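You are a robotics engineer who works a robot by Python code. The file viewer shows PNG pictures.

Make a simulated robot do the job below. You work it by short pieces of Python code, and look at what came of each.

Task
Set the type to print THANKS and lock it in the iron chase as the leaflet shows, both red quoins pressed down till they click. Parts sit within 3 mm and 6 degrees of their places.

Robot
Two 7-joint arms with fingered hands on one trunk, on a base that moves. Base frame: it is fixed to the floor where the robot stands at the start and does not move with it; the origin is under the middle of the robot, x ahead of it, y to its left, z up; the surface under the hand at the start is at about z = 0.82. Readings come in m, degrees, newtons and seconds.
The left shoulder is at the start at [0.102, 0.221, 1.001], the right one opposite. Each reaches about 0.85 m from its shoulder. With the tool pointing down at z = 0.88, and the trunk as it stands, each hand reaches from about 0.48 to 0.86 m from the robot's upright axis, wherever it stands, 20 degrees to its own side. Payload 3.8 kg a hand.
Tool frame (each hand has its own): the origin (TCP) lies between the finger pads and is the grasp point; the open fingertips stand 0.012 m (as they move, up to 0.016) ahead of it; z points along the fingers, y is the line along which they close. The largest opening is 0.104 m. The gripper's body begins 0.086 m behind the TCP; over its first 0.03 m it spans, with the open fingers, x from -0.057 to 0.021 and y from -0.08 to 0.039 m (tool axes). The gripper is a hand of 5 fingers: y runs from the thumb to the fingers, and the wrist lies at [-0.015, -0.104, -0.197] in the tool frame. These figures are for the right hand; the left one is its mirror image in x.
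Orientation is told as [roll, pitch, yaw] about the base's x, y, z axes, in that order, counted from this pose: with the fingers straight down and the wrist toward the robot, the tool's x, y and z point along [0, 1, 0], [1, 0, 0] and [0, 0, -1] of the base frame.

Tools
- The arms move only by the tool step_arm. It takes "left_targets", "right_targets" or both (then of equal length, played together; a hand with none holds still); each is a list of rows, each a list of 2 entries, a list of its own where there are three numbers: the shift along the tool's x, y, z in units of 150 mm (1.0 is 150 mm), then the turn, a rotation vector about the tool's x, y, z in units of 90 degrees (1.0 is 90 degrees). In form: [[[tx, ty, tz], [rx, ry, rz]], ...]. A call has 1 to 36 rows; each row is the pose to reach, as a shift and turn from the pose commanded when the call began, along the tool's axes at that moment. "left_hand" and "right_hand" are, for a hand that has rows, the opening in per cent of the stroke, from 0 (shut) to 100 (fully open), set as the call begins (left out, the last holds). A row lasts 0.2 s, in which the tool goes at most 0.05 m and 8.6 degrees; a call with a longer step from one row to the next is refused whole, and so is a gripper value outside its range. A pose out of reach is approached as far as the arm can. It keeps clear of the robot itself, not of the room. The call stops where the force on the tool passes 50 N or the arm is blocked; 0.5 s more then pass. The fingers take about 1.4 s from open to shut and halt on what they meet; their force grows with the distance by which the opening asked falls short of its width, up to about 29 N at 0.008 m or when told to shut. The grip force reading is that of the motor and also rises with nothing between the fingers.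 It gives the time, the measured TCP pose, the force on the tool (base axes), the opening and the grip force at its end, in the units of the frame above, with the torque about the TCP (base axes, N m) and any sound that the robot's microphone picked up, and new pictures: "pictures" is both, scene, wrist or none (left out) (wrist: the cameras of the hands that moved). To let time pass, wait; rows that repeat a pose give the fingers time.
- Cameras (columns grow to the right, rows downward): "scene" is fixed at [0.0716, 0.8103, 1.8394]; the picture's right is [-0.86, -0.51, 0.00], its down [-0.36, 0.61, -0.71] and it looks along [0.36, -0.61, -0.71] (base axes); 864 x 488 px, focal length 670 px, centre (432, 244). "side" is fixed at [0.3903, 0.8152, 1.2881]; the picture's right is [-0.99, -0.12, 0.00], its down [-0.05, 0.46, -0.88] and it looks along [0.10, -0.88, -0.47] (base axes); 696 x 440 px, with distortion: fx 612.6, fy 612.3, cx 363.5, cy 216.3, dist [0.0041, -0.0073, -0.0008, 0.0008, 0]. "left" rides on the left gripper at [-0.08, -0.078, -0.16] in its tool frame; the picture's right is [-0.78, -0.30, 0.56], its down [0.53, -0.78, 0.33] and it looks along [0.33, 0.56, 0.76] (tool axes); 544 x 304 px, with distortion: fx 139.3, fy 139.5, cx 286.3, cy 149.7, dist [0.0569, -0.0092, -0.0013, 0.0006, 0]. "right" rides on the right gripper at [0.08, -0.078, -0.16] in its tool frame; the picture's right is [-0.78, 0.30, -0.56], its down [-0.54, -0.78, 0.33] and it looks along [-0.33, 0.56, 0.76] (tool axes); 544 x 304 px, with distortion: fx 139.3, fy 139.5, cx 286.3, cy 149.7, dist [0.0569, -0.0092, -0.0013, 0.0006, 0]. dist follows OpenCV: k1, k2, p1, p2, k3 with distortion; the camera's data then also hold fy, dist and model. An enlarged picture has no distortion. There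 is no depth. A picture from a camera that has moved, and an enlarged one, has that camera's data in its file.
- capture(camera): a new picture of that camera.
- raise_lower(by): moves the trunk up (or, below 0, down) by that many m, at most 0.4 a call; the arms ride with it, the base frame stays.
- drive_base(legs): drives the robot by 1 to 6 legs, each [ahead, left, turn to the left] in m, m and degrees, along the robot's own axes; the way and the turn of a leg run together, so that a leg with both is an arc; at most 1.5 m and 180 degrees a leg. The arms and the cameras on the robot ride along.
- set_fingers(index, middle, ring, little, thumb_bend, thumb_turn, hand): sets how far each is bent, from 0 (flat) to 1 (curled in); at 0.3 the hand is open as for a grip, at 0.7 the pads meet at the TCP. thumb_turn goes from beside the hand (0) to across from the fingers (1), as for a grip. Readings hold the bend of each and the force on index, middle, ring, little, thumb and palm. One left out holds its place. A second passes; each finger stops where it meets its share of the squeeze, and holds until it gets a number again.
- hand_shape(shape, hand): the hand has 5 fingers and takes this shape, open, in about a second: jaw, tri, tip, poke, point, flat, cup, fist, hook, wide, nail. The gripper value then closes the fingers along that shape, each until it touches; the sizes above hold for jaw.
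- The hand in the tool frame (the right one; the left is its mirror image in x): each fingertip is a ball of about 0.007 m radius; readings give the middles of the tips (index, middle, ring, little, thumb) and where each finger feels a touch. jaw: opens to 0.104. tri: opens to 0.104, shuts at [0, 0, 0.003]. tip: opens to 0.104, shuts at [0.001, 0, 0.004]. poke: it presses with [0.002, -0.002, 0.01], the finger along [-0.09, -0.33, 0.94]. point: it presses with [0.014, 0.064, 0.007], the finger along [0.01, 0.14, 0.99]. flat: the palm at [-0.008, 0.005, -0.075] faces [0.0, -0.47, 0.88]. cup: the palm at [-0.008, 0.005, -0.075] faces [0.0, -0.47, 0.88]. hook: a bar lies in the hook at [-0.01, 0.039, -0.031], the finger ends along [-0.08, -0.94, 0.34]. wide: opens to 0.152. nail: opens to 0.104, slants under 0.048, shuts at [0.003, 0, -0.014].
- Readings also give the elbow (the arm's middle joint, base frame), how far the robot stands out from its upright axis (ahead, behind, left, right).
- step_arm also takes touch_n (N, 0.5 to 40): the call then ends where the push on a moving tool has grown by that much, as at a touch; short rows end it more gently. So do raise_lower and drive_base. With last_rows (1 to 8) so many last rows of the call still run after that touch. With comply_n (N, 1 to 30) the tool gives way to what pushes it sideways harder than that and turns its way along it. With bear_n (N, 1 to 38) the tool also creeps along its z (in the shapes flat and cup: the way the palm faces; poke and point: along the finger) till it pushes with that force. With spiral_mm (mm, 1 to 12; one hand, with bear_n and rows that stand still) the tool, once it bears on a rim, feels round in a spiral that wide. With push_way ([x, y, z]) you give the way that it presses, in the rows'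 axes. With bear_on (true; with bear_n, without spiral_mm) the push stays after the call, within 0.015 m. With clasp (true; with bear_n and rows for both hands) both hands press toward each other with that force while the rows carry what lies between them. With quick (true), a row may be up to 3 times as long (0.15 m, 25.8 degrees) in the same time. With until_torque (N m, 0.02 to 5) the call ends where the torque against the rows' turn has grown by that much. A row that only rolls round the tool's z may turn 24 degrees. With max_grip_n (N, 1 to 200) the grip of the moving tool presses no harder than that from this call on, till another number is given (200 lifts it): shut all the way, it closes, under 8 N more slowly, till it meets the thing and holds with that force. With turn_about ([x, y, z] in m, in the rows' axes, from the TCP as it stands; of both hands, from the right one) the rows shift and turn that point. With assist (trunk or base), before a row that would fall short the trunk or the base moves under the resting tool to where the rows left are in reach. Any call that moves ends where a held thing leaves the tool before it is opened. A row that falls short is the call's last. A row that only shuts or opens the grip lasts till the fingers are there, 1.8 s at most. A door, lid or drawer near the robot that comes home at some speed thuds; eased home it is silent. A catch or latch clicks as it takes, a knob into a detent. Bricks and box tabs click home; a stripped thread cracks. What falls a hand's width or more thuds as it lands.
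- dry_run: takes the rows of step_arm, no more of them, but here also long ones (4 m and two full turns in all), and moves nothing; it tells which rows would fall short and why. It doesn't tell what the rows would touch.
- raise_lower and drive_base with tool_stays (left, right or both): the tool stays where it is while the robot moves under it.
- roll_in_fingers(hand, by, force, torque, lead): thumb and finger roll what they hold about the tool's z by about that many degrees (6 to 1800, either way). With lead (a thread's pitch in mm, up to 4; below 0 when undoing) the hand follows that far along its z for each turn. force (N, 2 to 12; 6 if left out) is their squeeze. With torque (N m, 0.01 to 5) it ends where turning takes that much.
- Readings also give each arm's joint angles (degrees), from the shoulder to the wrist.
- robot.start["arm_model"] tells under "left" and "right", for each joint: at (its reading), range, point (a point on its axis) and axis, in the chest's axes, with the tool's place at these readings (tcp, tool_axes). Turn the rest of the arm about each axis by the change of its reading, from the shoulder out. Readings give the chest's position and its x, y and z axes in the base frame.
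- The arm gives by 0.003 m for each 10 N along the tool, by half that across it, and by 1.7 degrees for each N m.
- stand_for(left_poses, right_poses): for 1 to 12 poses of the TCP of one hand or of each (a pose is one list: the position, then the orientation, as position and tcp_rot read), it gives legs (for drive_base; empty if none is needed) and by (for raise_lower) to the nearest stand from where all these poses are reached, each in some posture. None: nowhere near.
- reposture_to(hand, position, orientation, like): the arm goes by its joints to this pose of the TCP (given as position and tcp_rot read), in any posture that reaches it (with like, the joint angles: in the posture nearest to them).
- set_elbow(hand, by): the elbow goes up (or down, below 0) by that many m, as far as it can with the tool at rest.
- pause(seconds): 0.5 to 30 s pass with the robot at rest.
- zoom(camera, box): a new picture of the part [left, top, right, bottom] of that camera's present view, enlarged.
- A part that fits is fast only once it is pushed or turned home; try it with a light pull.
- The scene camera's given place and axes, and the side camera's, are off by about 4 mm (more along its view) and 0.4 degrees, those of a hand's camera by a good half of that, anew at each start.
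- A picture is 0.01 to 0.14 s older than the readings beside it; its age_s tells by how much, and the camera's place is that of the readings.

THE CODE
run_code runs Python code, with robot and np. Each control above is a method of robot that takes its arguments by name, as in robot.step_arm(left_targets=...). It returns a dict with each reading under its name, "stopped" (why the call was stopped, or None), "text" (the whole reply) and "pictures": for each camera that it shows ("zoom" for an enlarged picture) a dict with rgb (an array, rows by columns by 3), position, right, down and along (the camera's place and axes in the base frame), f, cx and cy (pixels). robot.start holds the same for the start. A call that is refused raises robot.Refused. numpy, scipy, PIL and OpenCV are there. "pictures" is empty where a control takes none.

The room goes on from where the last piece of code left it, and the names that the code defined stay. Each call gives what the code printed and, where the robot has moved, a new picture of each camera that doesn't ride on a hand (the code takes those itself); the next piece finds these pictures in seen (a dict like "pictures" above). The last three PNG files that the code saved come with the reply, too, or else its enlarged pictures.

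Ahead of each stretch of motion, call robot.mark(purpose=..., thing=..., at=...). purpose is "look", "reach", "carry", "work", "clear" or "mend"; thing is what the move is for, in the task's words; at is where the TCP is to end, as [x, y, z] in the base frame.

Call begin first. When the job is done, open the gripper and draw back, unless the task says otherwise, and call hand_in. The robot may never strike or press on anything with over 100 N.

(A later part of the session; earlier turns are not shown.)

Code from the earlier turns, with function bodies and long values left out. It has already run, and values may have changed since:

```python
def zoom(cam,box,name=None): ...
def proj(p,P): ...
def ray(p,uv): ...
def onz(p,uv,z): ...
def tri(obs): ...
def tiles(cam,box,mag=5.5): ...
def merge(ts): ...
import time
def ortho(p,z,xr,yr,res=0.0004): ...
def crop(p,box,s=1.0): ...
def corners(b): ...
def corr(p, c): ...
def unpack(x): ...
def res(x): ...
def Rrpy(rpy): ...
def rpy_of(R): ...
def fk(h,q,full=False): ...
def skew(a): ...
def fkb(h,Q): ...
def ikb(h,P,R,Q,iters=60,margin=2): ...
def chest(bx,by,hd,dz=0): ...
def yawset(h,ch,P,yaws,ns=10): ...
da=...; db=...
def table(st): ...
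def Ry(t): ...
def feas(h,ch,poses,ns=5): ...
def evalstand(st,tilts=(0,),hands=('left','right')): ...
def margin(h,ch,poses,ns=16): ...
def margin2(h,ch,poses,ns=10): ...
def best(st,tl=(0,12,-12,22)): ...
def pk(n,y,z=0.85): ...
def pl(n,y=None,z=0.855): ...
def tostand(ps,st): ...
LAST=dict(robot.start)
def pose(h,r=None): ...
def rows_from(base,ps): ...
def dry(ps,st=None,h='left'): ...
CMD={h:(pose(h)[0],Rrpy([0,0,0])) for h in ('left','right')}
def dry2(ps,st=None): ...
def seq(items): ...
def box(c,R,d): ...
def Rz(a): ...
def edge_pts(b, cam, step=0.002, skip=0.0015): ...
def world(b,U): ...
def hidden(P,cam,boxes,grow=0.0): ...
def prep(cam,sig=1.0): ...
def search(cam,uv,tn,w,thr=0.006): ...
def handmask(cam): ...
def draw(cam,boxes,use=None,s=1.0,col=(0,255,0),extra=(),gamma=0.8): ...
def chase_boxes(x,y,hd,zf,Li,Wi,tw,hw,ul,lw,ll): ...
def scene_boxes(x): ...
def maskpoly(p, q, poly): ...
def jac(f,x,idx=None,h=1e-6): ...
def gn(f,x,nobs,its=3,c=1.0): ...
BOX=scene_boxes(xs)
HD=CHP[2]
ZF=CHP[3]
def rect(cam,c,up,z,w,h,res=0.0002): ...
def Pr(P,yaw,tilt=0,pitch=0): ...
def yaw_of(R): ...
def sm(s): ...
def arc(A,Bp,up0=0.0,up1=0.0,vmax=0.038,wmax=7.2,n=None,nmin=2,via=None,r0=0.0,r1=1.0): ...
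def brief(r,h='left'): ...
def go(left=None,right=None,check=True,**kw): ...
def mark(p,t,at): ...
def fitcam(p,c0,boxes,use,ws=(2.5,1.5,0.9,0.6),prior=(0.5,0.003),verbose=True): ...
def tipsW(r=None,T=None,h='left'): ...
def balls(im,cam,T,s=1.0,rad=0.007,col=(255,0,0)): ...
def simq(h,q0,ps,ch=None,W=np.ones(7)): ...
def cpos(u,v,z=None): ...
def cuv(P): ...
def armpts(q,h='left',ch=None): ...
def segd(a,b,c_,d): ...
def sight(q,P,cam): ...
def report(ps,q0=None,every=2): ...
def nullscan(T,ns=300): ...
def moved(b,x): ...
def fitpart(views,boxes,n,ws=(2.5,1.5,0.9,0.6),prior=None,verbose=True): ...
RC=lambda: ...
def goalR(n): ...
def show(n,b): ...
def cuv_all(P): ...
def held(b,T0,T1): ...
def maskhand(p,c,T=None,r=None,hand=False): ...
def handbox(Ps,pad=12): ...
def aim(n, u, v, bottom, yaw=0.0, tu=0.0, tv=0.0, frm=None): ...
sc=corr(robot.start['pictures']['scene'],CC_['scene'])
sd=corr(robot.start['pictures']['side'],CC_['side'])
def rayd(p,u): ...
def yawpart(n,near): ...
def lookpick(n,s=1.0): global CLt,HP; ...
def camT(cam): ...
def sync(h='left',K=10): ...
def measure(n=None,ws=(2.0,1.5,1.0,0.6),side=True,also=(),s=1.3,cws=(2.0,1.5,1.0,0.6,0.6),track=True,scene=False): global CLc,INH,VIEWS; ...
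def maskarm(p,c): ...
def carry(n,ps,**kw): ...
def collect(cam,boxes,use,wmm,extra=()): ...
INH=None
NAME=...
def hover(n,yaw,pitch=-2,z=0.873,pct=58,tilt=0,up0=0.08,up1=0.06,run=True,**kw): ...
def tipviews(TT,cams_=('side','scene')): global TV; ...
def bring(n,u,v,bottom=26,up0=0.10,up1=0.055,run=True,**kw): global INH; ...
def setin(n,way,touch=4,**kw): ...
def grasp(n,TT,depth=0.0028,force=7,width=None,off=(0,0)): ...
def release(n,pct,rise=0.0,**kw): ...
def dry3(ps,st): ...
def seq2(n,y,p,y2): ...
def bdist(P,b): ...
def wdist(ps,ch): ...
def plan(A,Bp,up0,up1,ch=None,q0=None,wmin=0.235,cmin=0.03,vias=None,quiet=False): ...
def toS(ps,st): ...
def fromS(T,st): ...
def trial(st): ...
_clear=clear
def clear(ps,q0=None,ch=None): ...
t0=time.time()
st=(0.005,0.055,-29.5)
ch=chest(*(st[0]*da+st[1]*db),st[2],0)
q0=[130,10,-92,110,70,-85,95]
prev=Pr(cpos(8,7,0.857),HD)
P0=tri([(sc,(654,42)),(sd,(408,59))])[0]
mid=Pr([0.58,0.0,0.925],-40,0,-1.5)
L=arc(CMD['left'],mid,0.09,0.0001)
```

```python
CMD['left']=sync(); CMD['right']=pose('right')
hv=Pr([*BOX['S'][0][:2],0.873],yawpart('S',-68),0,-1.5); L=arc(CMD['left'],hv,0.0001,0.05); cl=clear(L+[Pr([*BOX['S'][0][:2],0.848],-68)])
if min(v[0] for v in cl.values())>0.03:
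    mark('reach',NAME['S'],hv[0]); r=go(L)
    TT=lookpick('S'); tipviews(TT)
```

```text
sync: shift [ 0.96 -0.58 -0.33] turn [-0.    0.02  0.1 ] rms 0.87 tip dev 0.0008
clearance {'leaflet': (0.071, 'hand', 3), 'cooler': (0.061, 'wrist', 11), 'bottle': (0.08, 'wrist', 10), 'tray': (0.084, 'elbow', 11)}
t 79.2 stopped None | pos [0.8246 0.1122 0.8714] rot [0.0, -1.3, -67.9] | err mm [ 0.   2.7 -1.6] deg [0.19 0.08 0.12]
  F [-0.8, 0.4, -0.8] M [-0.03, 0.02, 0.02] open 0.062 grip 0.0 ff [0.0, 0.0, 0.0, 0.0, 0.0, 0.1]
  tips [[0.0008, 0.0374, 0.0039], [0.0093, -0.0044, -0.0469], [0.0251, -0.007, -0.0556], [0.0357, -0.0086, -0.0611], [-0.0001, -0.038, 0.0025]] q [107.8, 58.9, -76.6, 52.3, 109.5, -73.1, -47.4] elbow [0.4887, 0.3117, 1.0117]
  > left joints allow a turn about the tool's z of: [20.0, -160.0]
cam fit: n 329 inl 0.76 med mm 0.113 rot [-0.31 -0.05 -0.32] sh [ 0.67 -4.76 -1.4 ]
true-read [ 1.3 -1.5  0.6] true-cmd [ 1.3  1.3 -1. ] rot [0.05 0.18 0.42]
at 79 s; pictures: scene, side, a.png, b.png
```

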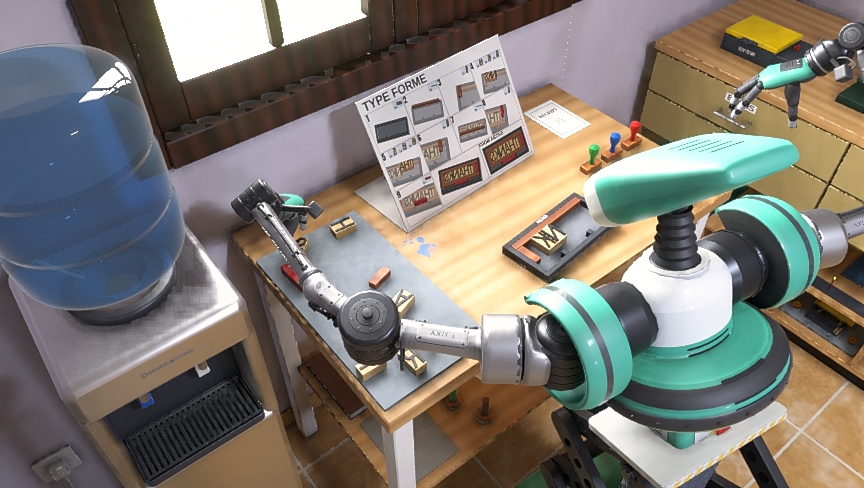

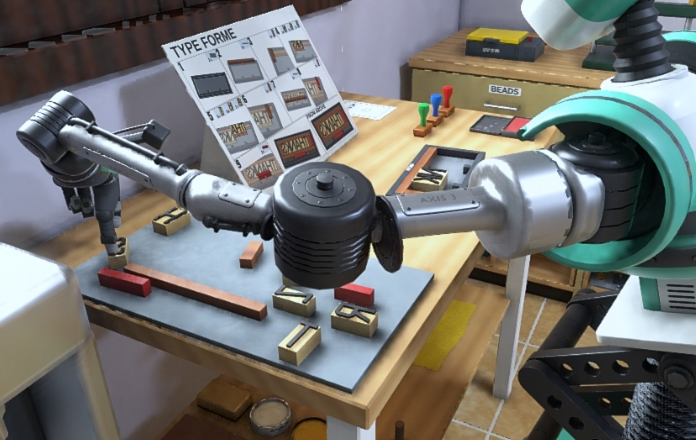

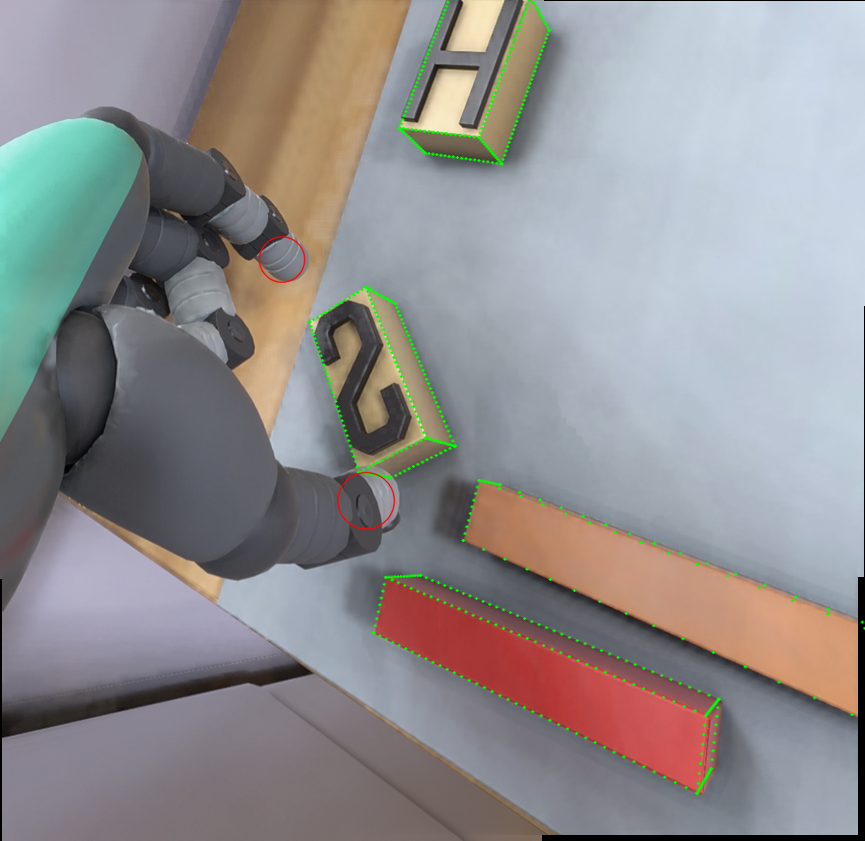

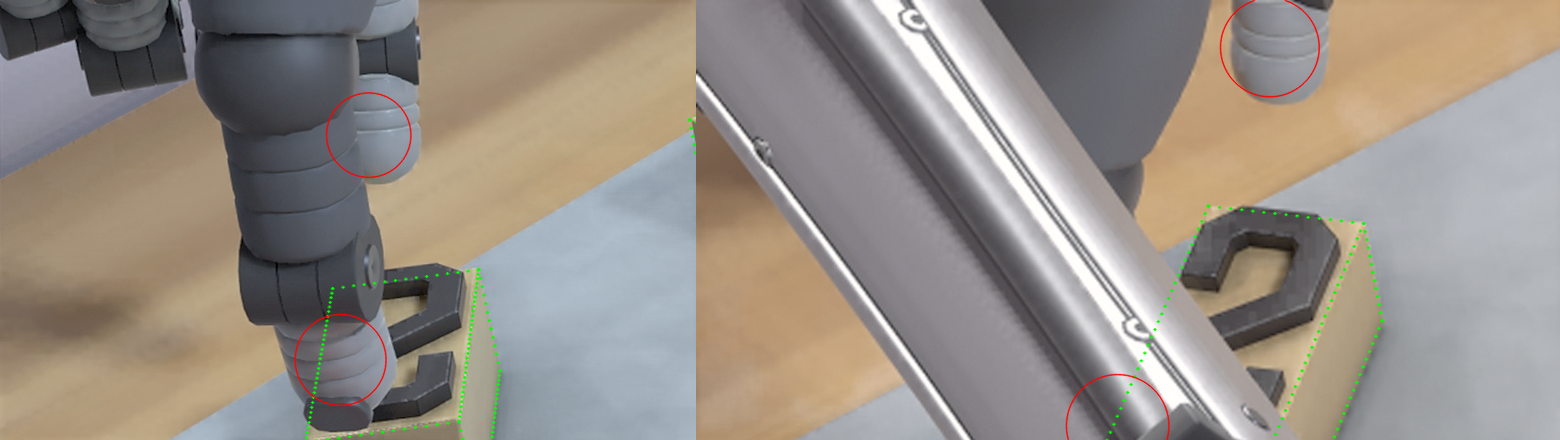

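```python
def bring(n,u,v,bottom=26,up0=0.10,up1=0.06,via=None,**kw):
    global INH
    t=aim(n,u,v,bottom); INH=None
    L=arc(CMD['left'],t,up0,up1,via=via) if via is not None else plan(CMD['left'],t,up0,up1,**kw)
    if L is None: return None
    if via is not None and min(v[0] for v in clear(L).values())<0.03: return None
    mark('carry',NAME[n],t[0]); return carry(n,L)
r=grasp('S',TT,off=0.0005*TT[1][:2,0])
if r:
    r=bring('S',-81.0,4.5,27)
    if r: measure('S',ws=(4,3,2,1.2,0.7),cws=(3,2,1.5,1,0.6),also=['K','N'],scene=True)
```

```text
descent [  0.2  -0.9 -23.7]
t 80.4 stopped None | pos [0.8247 0.1089 0.8489] rot [0.0, -1.3, -67.8] | err mm [-0.1  0.3 -0.4] deg [0.19 0.08 0.22]
  F [0.1, -0.4, -0.5] M [0.01, 0.04, 0.01] open 0.062 grip 0.1 ff [0.0, 0.0, 0.0, 0.0, 0.0, 0.1]
  tips [[0.0008, 0.0374, 0.0039], [0.0093, -0.0044, -0.0469], [0.0251, -0.007, -0.0556], [0.0357, -0.0086, -0.0611], [-0.0001, -0.038, 0.0025]] q [104.7, 59.5, -76.2, 53.6, 109.9, -70.6, -48.0] elbow [0.4833, 0.3168, 1.0044]
  > left joints allow a turn about the tool's z of: [20.0, -160.0]
t 81.9 stopped None | pos [0.825  0.1087 0.8494] rot [-0.1, -1.4, -68.0] | err mm [0.2 0.1 0.1] deg [0.06 0.13 0.01]
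  F [0.6, 0.4, -0.9] M [0.02, 0.02, 0.0] open 0.0436 grip 7.0 ff [7.4, 0.0, 0.1, 0.1, 7.3, 0.0]
  tips [[0.0005, 0.0283, 0.0041], [0.0089, -0.0042, -0.0531], [0.0246, -0.0073, -0.0602], [0.0357, -0.0076, -0.067], [0.0, -0.0313, 0.0027]] q [104.8, 59.4, -76.2, 53.5, 109.8, -70.7, -48.0] elbow [0.4861, 0.3184, 1.0063]
  > left_touch: [[0.0, 0.0238, 0.0036], -, -, -, [0.0001, -0.0264, 0.0037]]
  > left joints allow a turn about the tool's z of: [20.0, -160.0]
plan (0, 0, 1) rows 18 {'leaflet': (0.054, 'hand', 7), 'cooler': (0.06, 'wrist', 0), 'bottle': (0.08, 'wrist', 0), 'tray': (0.081, 'elbow', 0)}
t 86.0 stopped None | pos [ 0.3968 -0.1407  0.8772] rot [0.0, -1.2, -14.2] | err mm [-0.6  0.4  0.9] deg [0.09 0.29 0.08]
  F [-0.1, -0.3, 0.3] M [-0.02, -0.01, 0.0] open 0.0447 grip 7.4 ff [7.3, 0.0, 0.0, 0.1, 7.2, 0.0]
  tips [[-0.0003, 0.0284, 0.0036], [0.0086, -0.0025, -0.0579], [0.024, -0.0048, -0.0647], [0.0368, -0.0057, -0.0706], [0.0, -0.0326, 0.0027]] q [131.5, 26.9, -93.8, 131.5, 76.0, -99.9, 117.2] elbow [0.4909, 0.1607, 1.1072]
  > left_touch: [[0.0002, 0.0243, 0.0036], -, -, -, [0.0002, -0.0273, 0.0025]]
  > left joints allow a turn about the tool's z of: [270.0, -100.0]
cam inliers 230 rot [-0.2  -0.02 -0.09] sh [ 1.5  -3.3  -1.97]
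S fit n [73, 58, 47] inl 0.87 med 0.069 sd [0.35 0.3  0.2  0.09 0.08 0.09]
S u -79.36 v 3.87 bottom 28.10 | turn about u,v,z [ 0.64  0.38 -0.32] | base u -91.01..-67.83 v -21.29..29.24 z 27.7..28.5
K fit n [42, 25, 21] inl 0.76 med 0.098 sd [0.11 0.11 0.52 0.14 0.25 0.19]
K u -52.60 v 7.27 bottom -0.11 | turn about u,v,z [-0.02 -0.   -0.25] | base u -66.61..-38.59 v -17.99..32.53 z -0.1..-0.1
N fit n [50, 14, 33] inl 0.92 med 0.062 sd [0.11 0.11 0.34 0.11 0.11 0.23]
N u -22.14 v 7.58 bottom -0.09 | turn about u,v,z [-0.04 -0.03  0.34] | base u -39.20..-5.07 v -17.73..32.87 z -0.1..-0.1
at 86 s; pictures: scene, side, a.png, b.png, c.png
```

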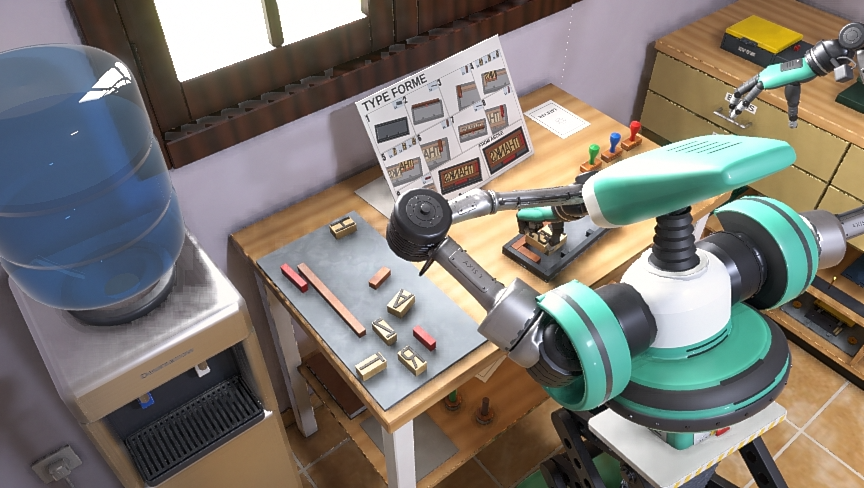

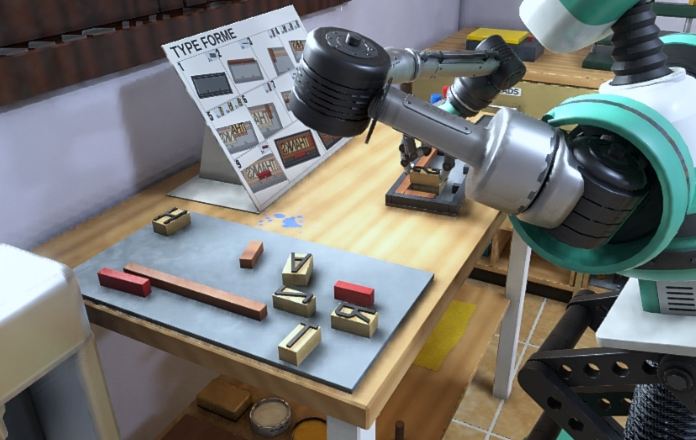

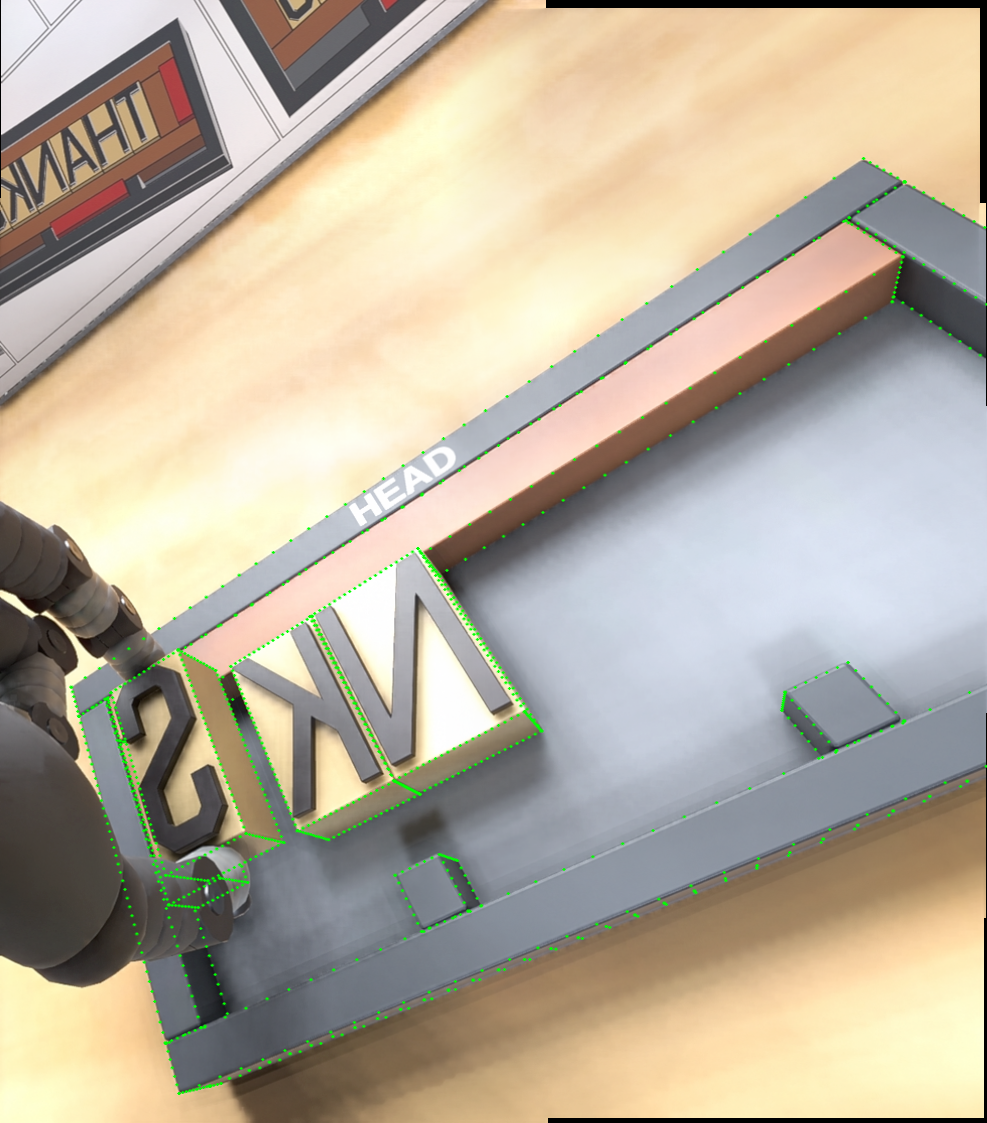

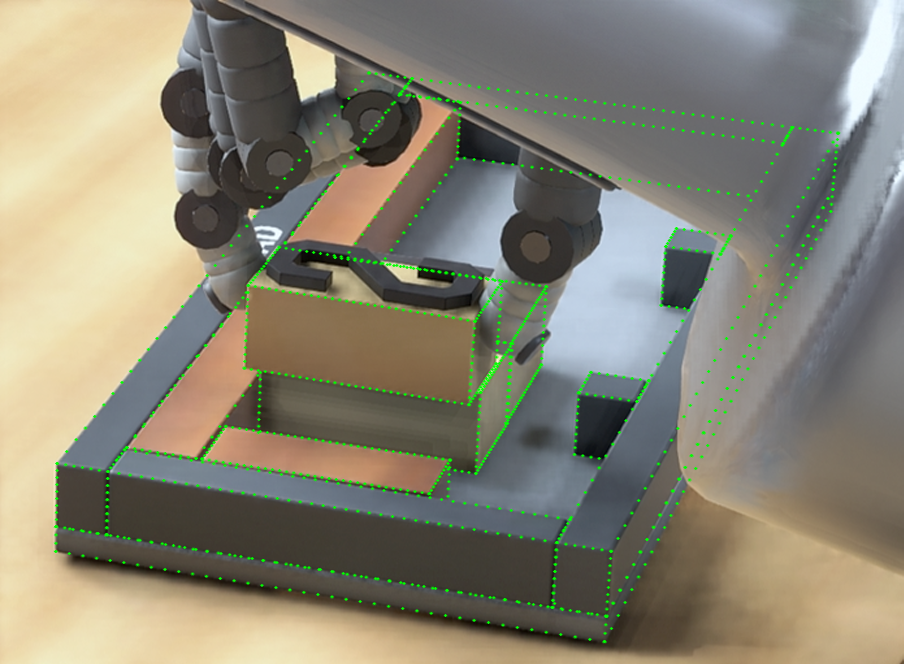

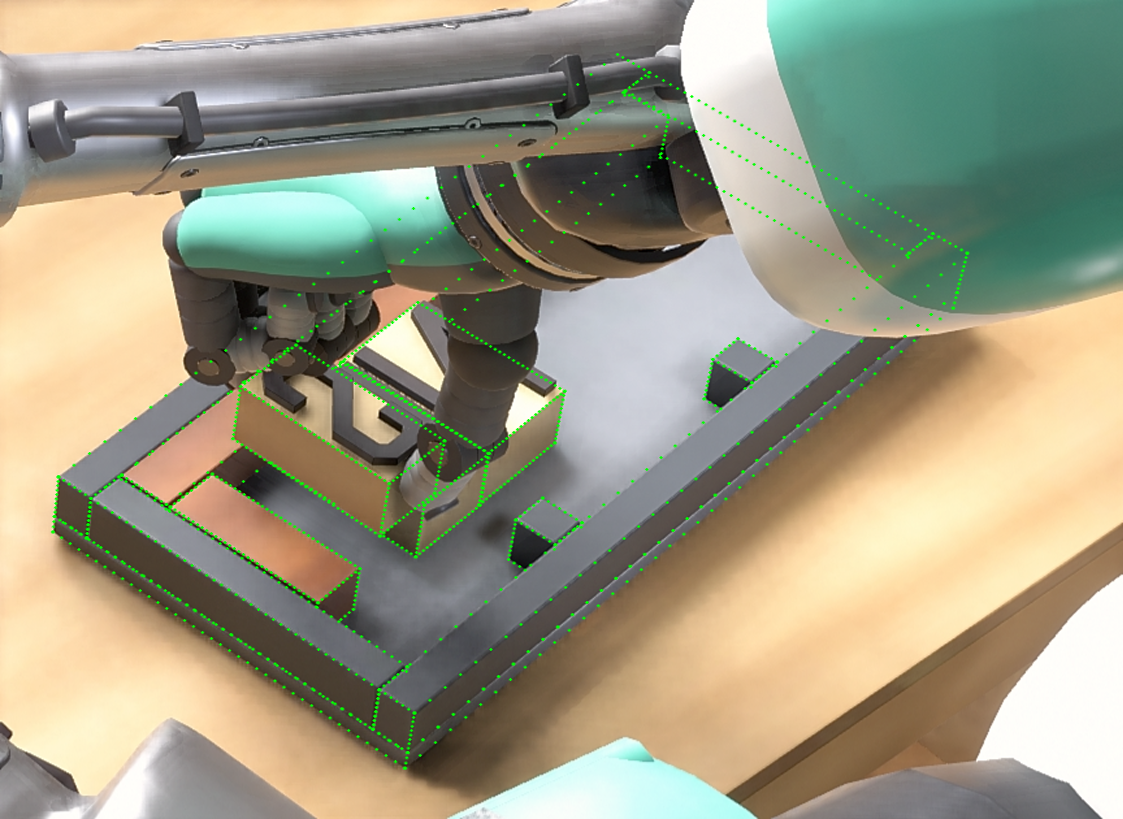

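```python
def flat(*ks):
    for k in ks:
        b=BOX[k]; BOX[k]=box([*b[0][:2],ZF+b[2][2]/2-0.0001],Rz(np.degrees(np.arctan2(b[1][1,0],b[1][0,0]))),b[2])
flat('K','N')
r=setin('S',[(-80.0,4.8,24.5),(-80.5,5.8,18),(-80.8,6.2,12.5),(-82.4,6.6,9.0),(-82.8,8.0,7.8)],also=['F2'],scene=True)
```

```text
t 87.4 stopped None | pos [ 0.4023 -0.1383  0.856 ] rot [-0.4, -0.8, -13.9] | err mm [-0.   0.4  0. ] deg [0.01 0.07 0.06]
  F [-1.4, 0.0, 1.6] M [-0.03, -0.03, 0.03] open 0.045 grip 6.9 ff [6.9, 0.1, 0.0, 0.1, 8.1, 0.1]
  tips [[-0.0003, 0.0284, 0.0036], [0.0086, -0.0025, -0.0579], [0.024, -0.0048, -0.0647], [0.0368, -0.0057, -0.0706], [0.0, -0.0326, 0.0027]] q [129.3, 28.0, -96.2, 132.6, 72.7, -98.5, 118.3] elbow [0.4964, 0.1623, 1.097]
  > left_touch: [[0.0006, 0.0242, 0.0038], -, -, -, [0.0, -0.0273, 0.0028]]
  > left joints allow a turn about the tool's z of: [270.0, -100.0]
cam inliers 250 rot [-0.29 -0.01 -0.08] sh [ 0.66 -2.89 -2.06]
S u -83.37 v 7.97 bottom 7.27 | turn about u,v,z [0.3  0.03 0.09] | base u -94.87..-71.89 v -17.20..33.24 z 7.1..7.4
S fit n [48, 37, 36] inl 0.81 med 0.082 sd [0.68 0.45 0.27 0.14 0.18 0.13]
S u -83.07 v 7.62 bottom 7.56 | turn about u,v,z [ 0.46 -1.7   0.16] | base u -94.29..-71.26 v -17.53..32.93 z 7.0..8.1
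F2 fit n [33, 34] inl 0.94 med 0.017 sd [0.11 0.11 0.47 0.15 0.25 0.18]
F2 u -103.54 v 6.86 bottom -0.10 | turn about u,v,z [-0.01 -0.    0.03] | base u -112.34..-94.74 v -18.35..32.06 z -0.1..-0.1
at 87 s; pictures: scene, side, a.png, b.png, c.png
```

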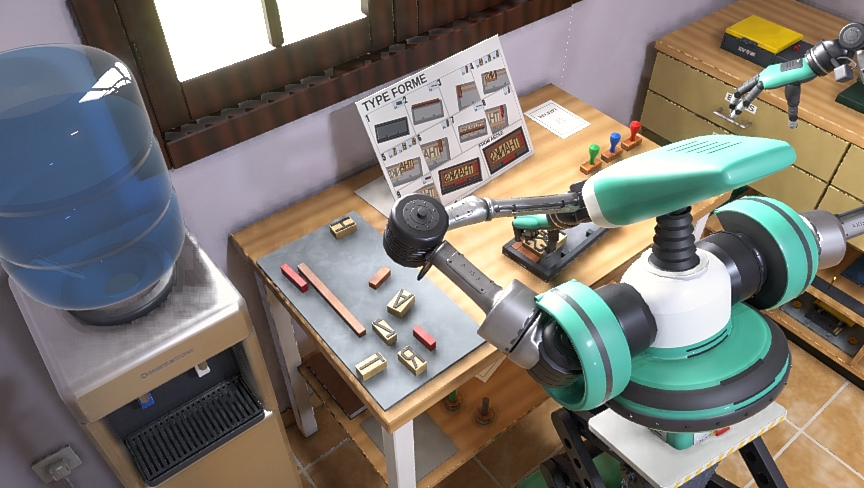

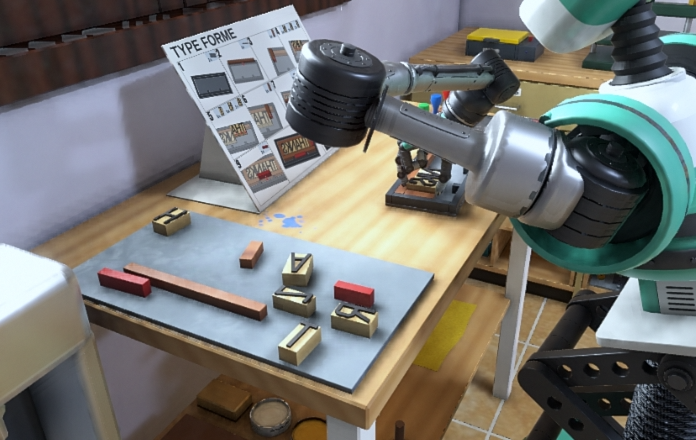

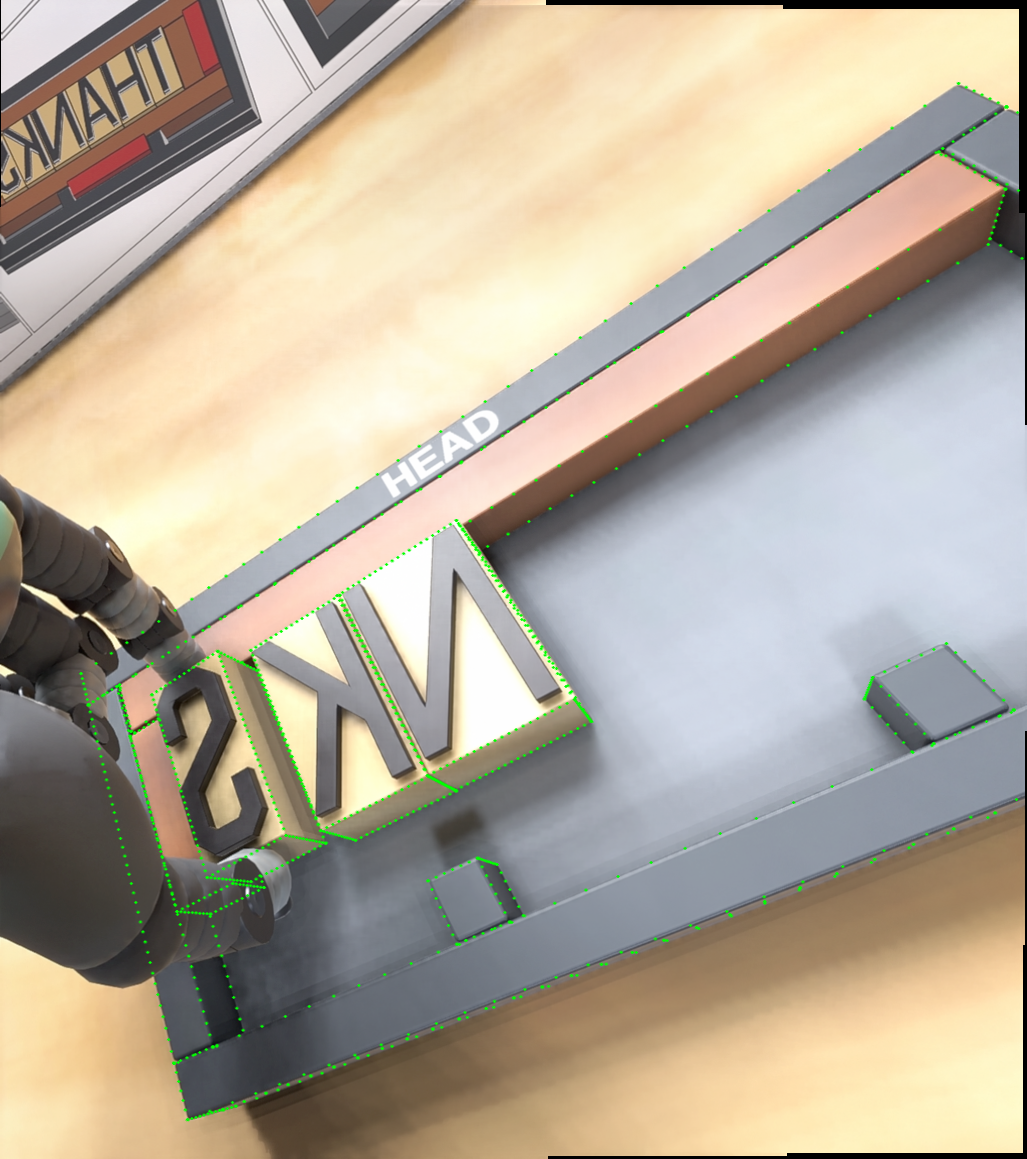

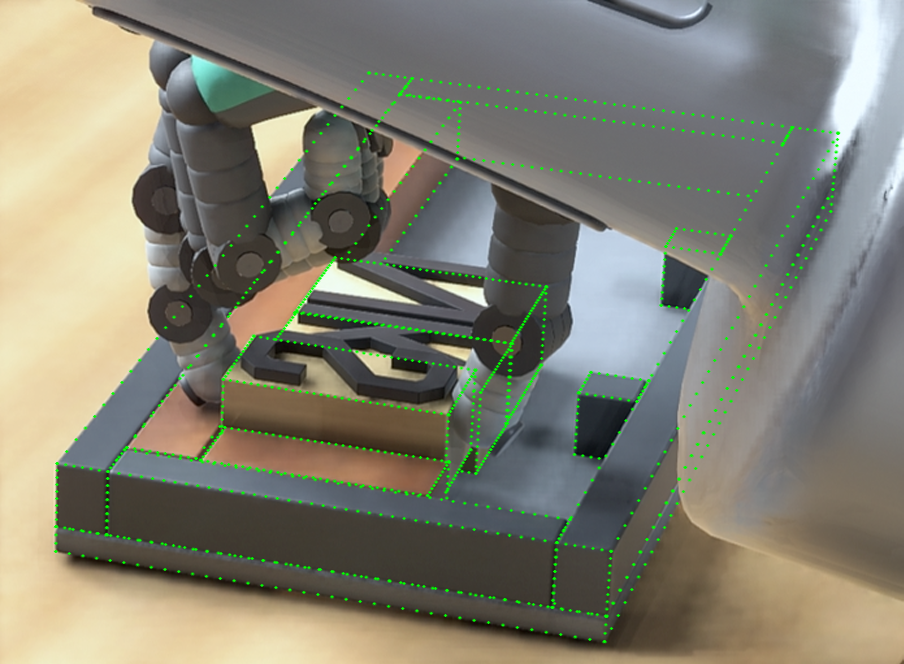

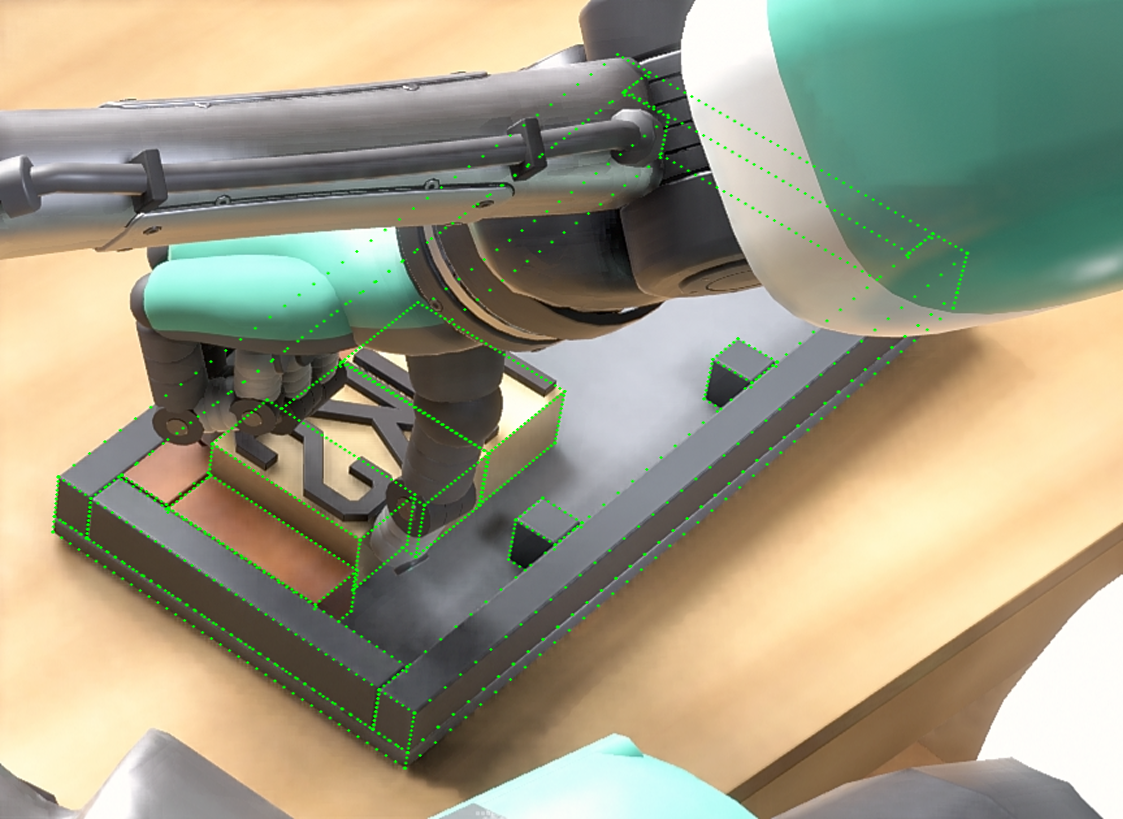

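```python
flat('F2')
r=release('S',56,rise=0.0008,also=['K','N'],scene=True)
```

```text
t 89.1 stopped None | pos [ 0.4028 -0.1386  0.8564] rot [-0.4, -0.7, -13.7] | err mm [ 0.5  0.1 -0.4] deg [0.03 0.16 0.26]
  F [-0.1, 0.1, 0.2] M [0.04, 0.0, -0.03] open 0.0597 grip 0.1 ff [0.1, 0.1, 0.1, 0.0, 0.0, 0.0]
  tips [[0.0, 0.0364, 0.0038], [0.0093, -0.0036, -0.0477], [0.0251, -0.0064, -0.056], [0.0367, -0.008, -0.0635], [0.0003, -0.0379, 0.0033]] q [129.4, 27.9, -96.2, 132.4, 72.7, -98.6, 118.3] elbow [0.4986, 0.1645, 1.0966]
  > left joints allow a turn about the tool's z of: [270.0, -100.0]
cam inliers 173 rot [-0.21  0.05 -0.02] sh [ 0.93 -3.32 -1.26]
S fit n [51, 45, 42] inl 0.78 med 0.078 sd [0.11 0.11 0.25 0.1  0.09 0.09]
S u -82.25 v 7.35 bottom -0.12 | turn about u,v,z [ 0.01 -0.    1.56] | base u -94.38..-70.11 v -18.15..32.85 z -0.1..-0.1
K fit n [31, 8, 21] inl 0.88 med 0.054 sd [0.11 0.11 0.55 0.11 0.18 0.2 ]
K u -52.80 v 7.28 bottom -0.19 | turn about u,v,z [-0.   -0.    0.16] | base u -66.77..-38.83 v -17.96..32.52 z -0.2..-0.2
N fit n [53, 3, 28] inl 0.85 med 0.059 sd [0.11 0.11 0.35 0.11 0.11 0.24]
N u -22.14 v 7.52 bottom 0.01 | turn about u,v,z [-0.01 -0.    0.29] | base u -39.18..-5.10 v -17.76..32.81 z 0.0..0.0
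at 89 s; pictures: scene, side, a.png, b.png, c.png
```

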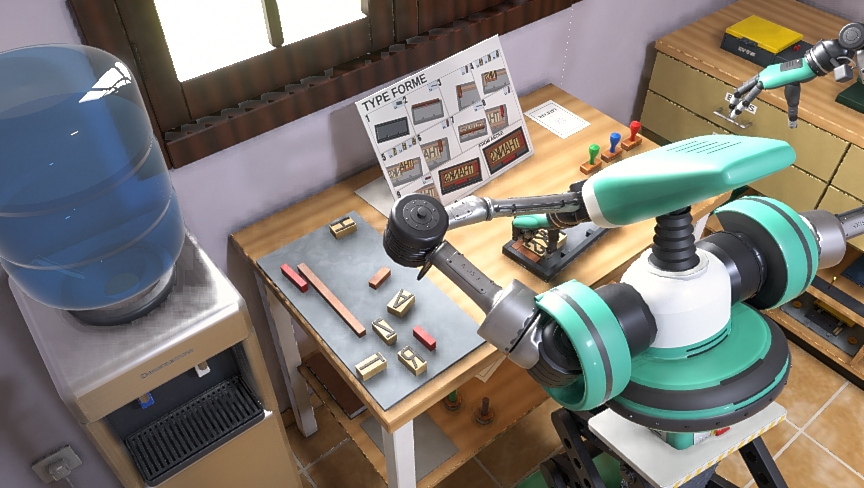

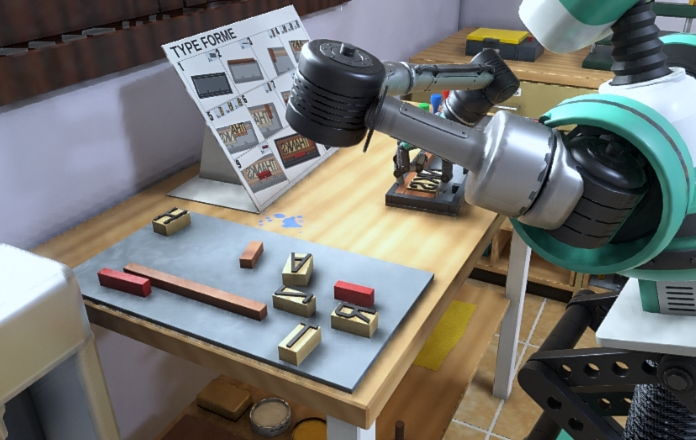

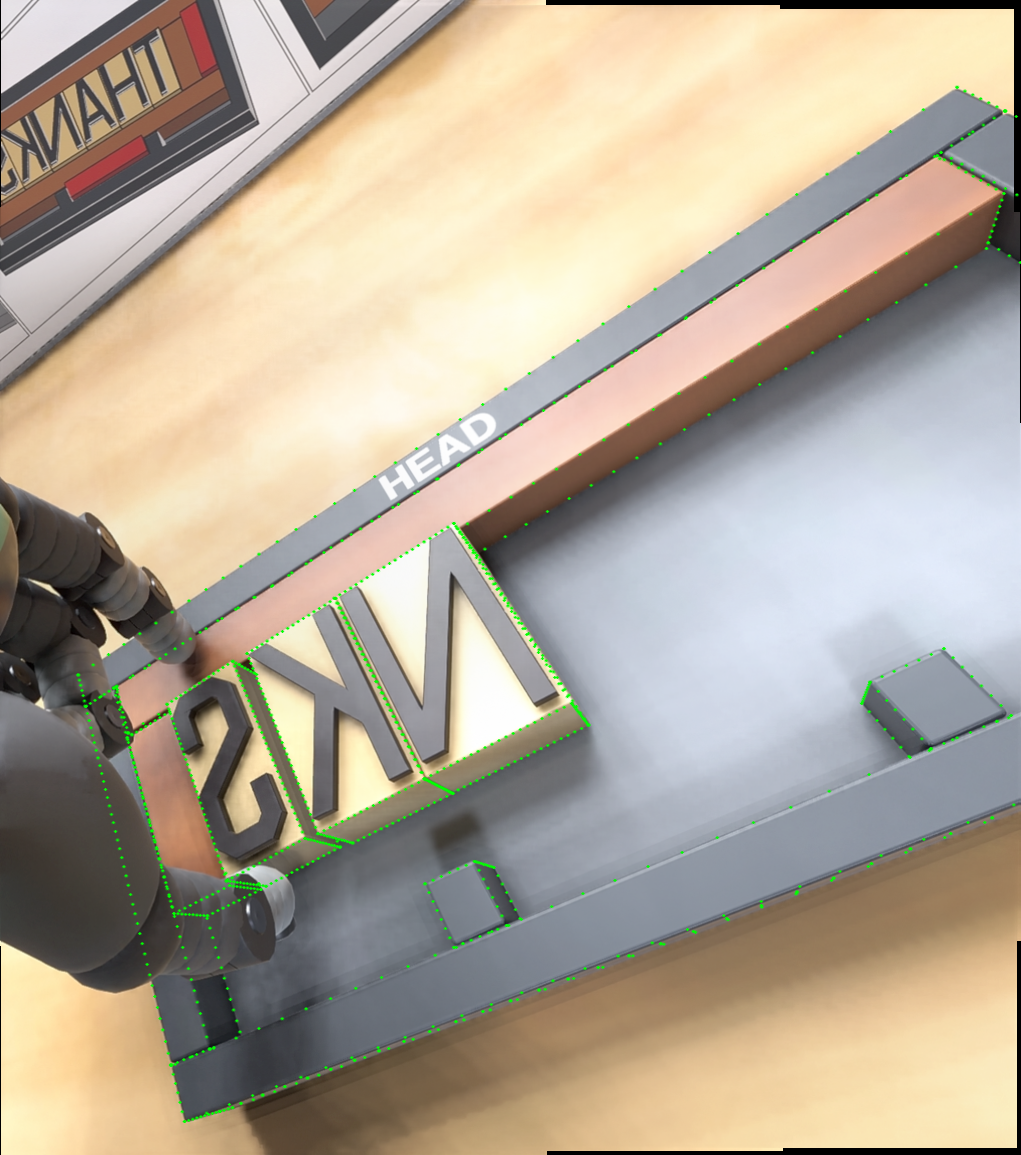

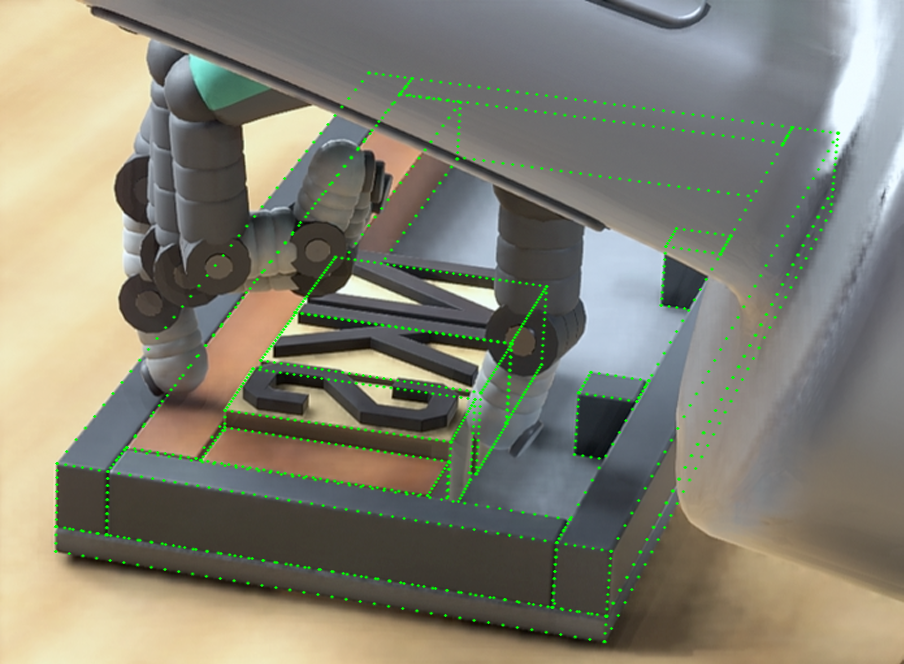

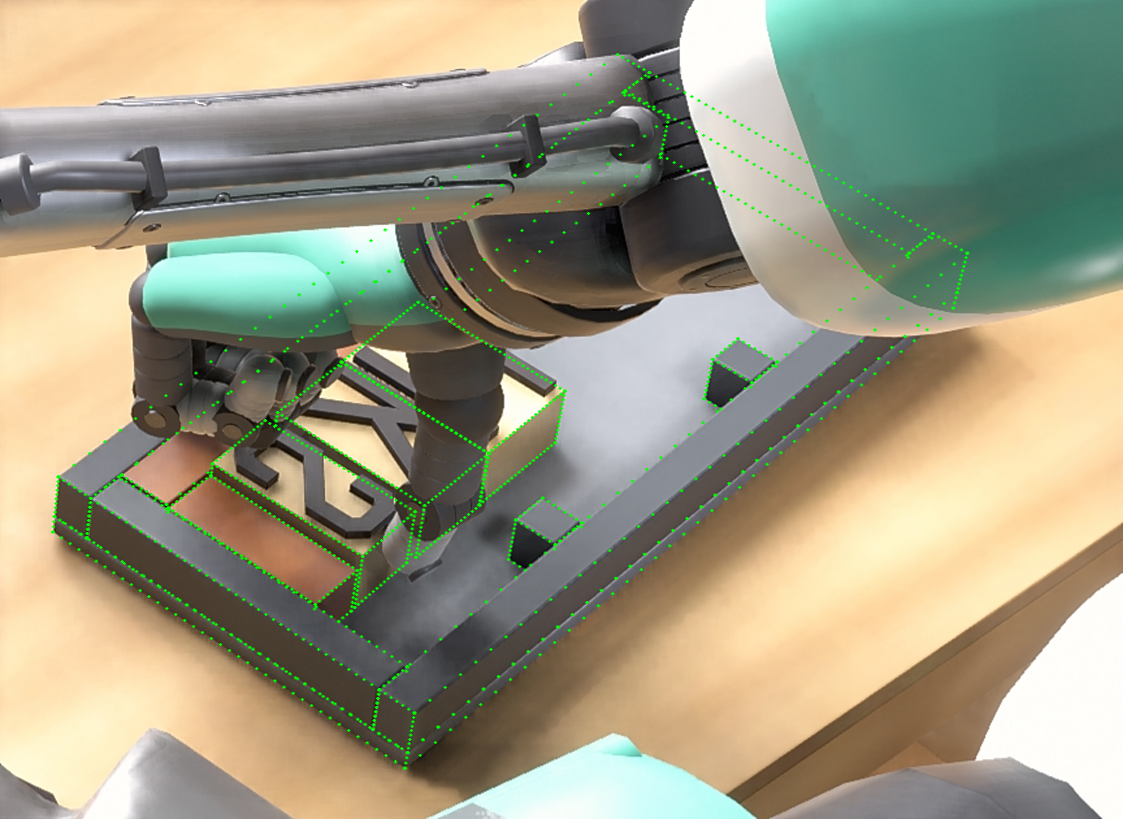

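```python
flat('S','K','N')
def hover(n,yaw,pitch=-1.5,z=0.873,pct=58,tilt=0,up0=0.08,up1=0.06,via=None,zg=0.847,**kw):
    hv=Pr([*BOX[n][0][:2],z],yaw,tilt,pitch); gp=Pr([*BOX[n][0][:2],zg],yaw,tilt,pitch)
    L=arc(CMD['left'],hv,up0,up1,via=via) if via is not None else plan(CMD['left'],hv,up0,up1,**kw)
    if L is None or min(v[0] for v in clear(L+[gp]).values())<0.03: return None
    d=robot.dry_run(left_targets=rows_from(CMD['left'],L+[gp]))['text'].split('\n')[0]; print(d)
    if 'every row' in d:
        mark('reach',NAME[n],hv[0]); return go(L,left_hand=pct)
r=hover('A',yawpart('A',89))
if r: TT=lookpick('A'); tipviews(TT)
```

```text
plan (0, 0, 1) rows 19 {'leaflet': (0.141, 'hand', 18), 'cooler': (0.205, 'elbow', 6), 'bottle': (0.228, 'elbow', 7), 'tray': (0.131, 'wrist', 18)}
clearance {'leaflet': (0.13, 'hand', 19), 'cooler': (0.205, 'elbow', 6), 'bottle': (0.228, 'elbow', 7), 'tray': (0.105, 'wrist', 19)}
every row is in reach
t 93.4 stopped None | pos [0.5611 0.1252 0.8736] rot [-0.1, -1.6, 89.4] | err mm [-0.2  0.1  0.6] deg [ 0.1  -0.1   0.18]
  F [0.5, 0.0, -1.3] M [0.0, -0.02, -0.02] open 0.0613 grip 0.2 ff [0.0, 0.0, 0.1, 0.0, 0.0, 0.0]
  tips [[0.001, 0.0371, 0.0047], [0.0093, -0.0036, -0.0477], [0.0245, -0.007, -0.055], [0.0361, -0.0095, -0.0613], [0.0003, -0.0379, 0.0033]] q [157.3, 55.2, -135.2, 116.8, 103.5, -114.8, 166.4] elbow [0.4515, 0.327, 1.1302]
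  > left joints allow a turn about the tool's z of: [330.0, -10.0]
cam fit: n 363 inl 0.75 med mm 0.114 rot [-0.18  0.03 -0.01] sh [ 0.27 -2.97 -2.71]
true-read [-1.2  0.2  1.3] true-cmd [-1.4  0.2  1.9] rot [ 0.14 -0.17  0.15]
at 93 s; pictures: scene, side, a.png, b.png
```

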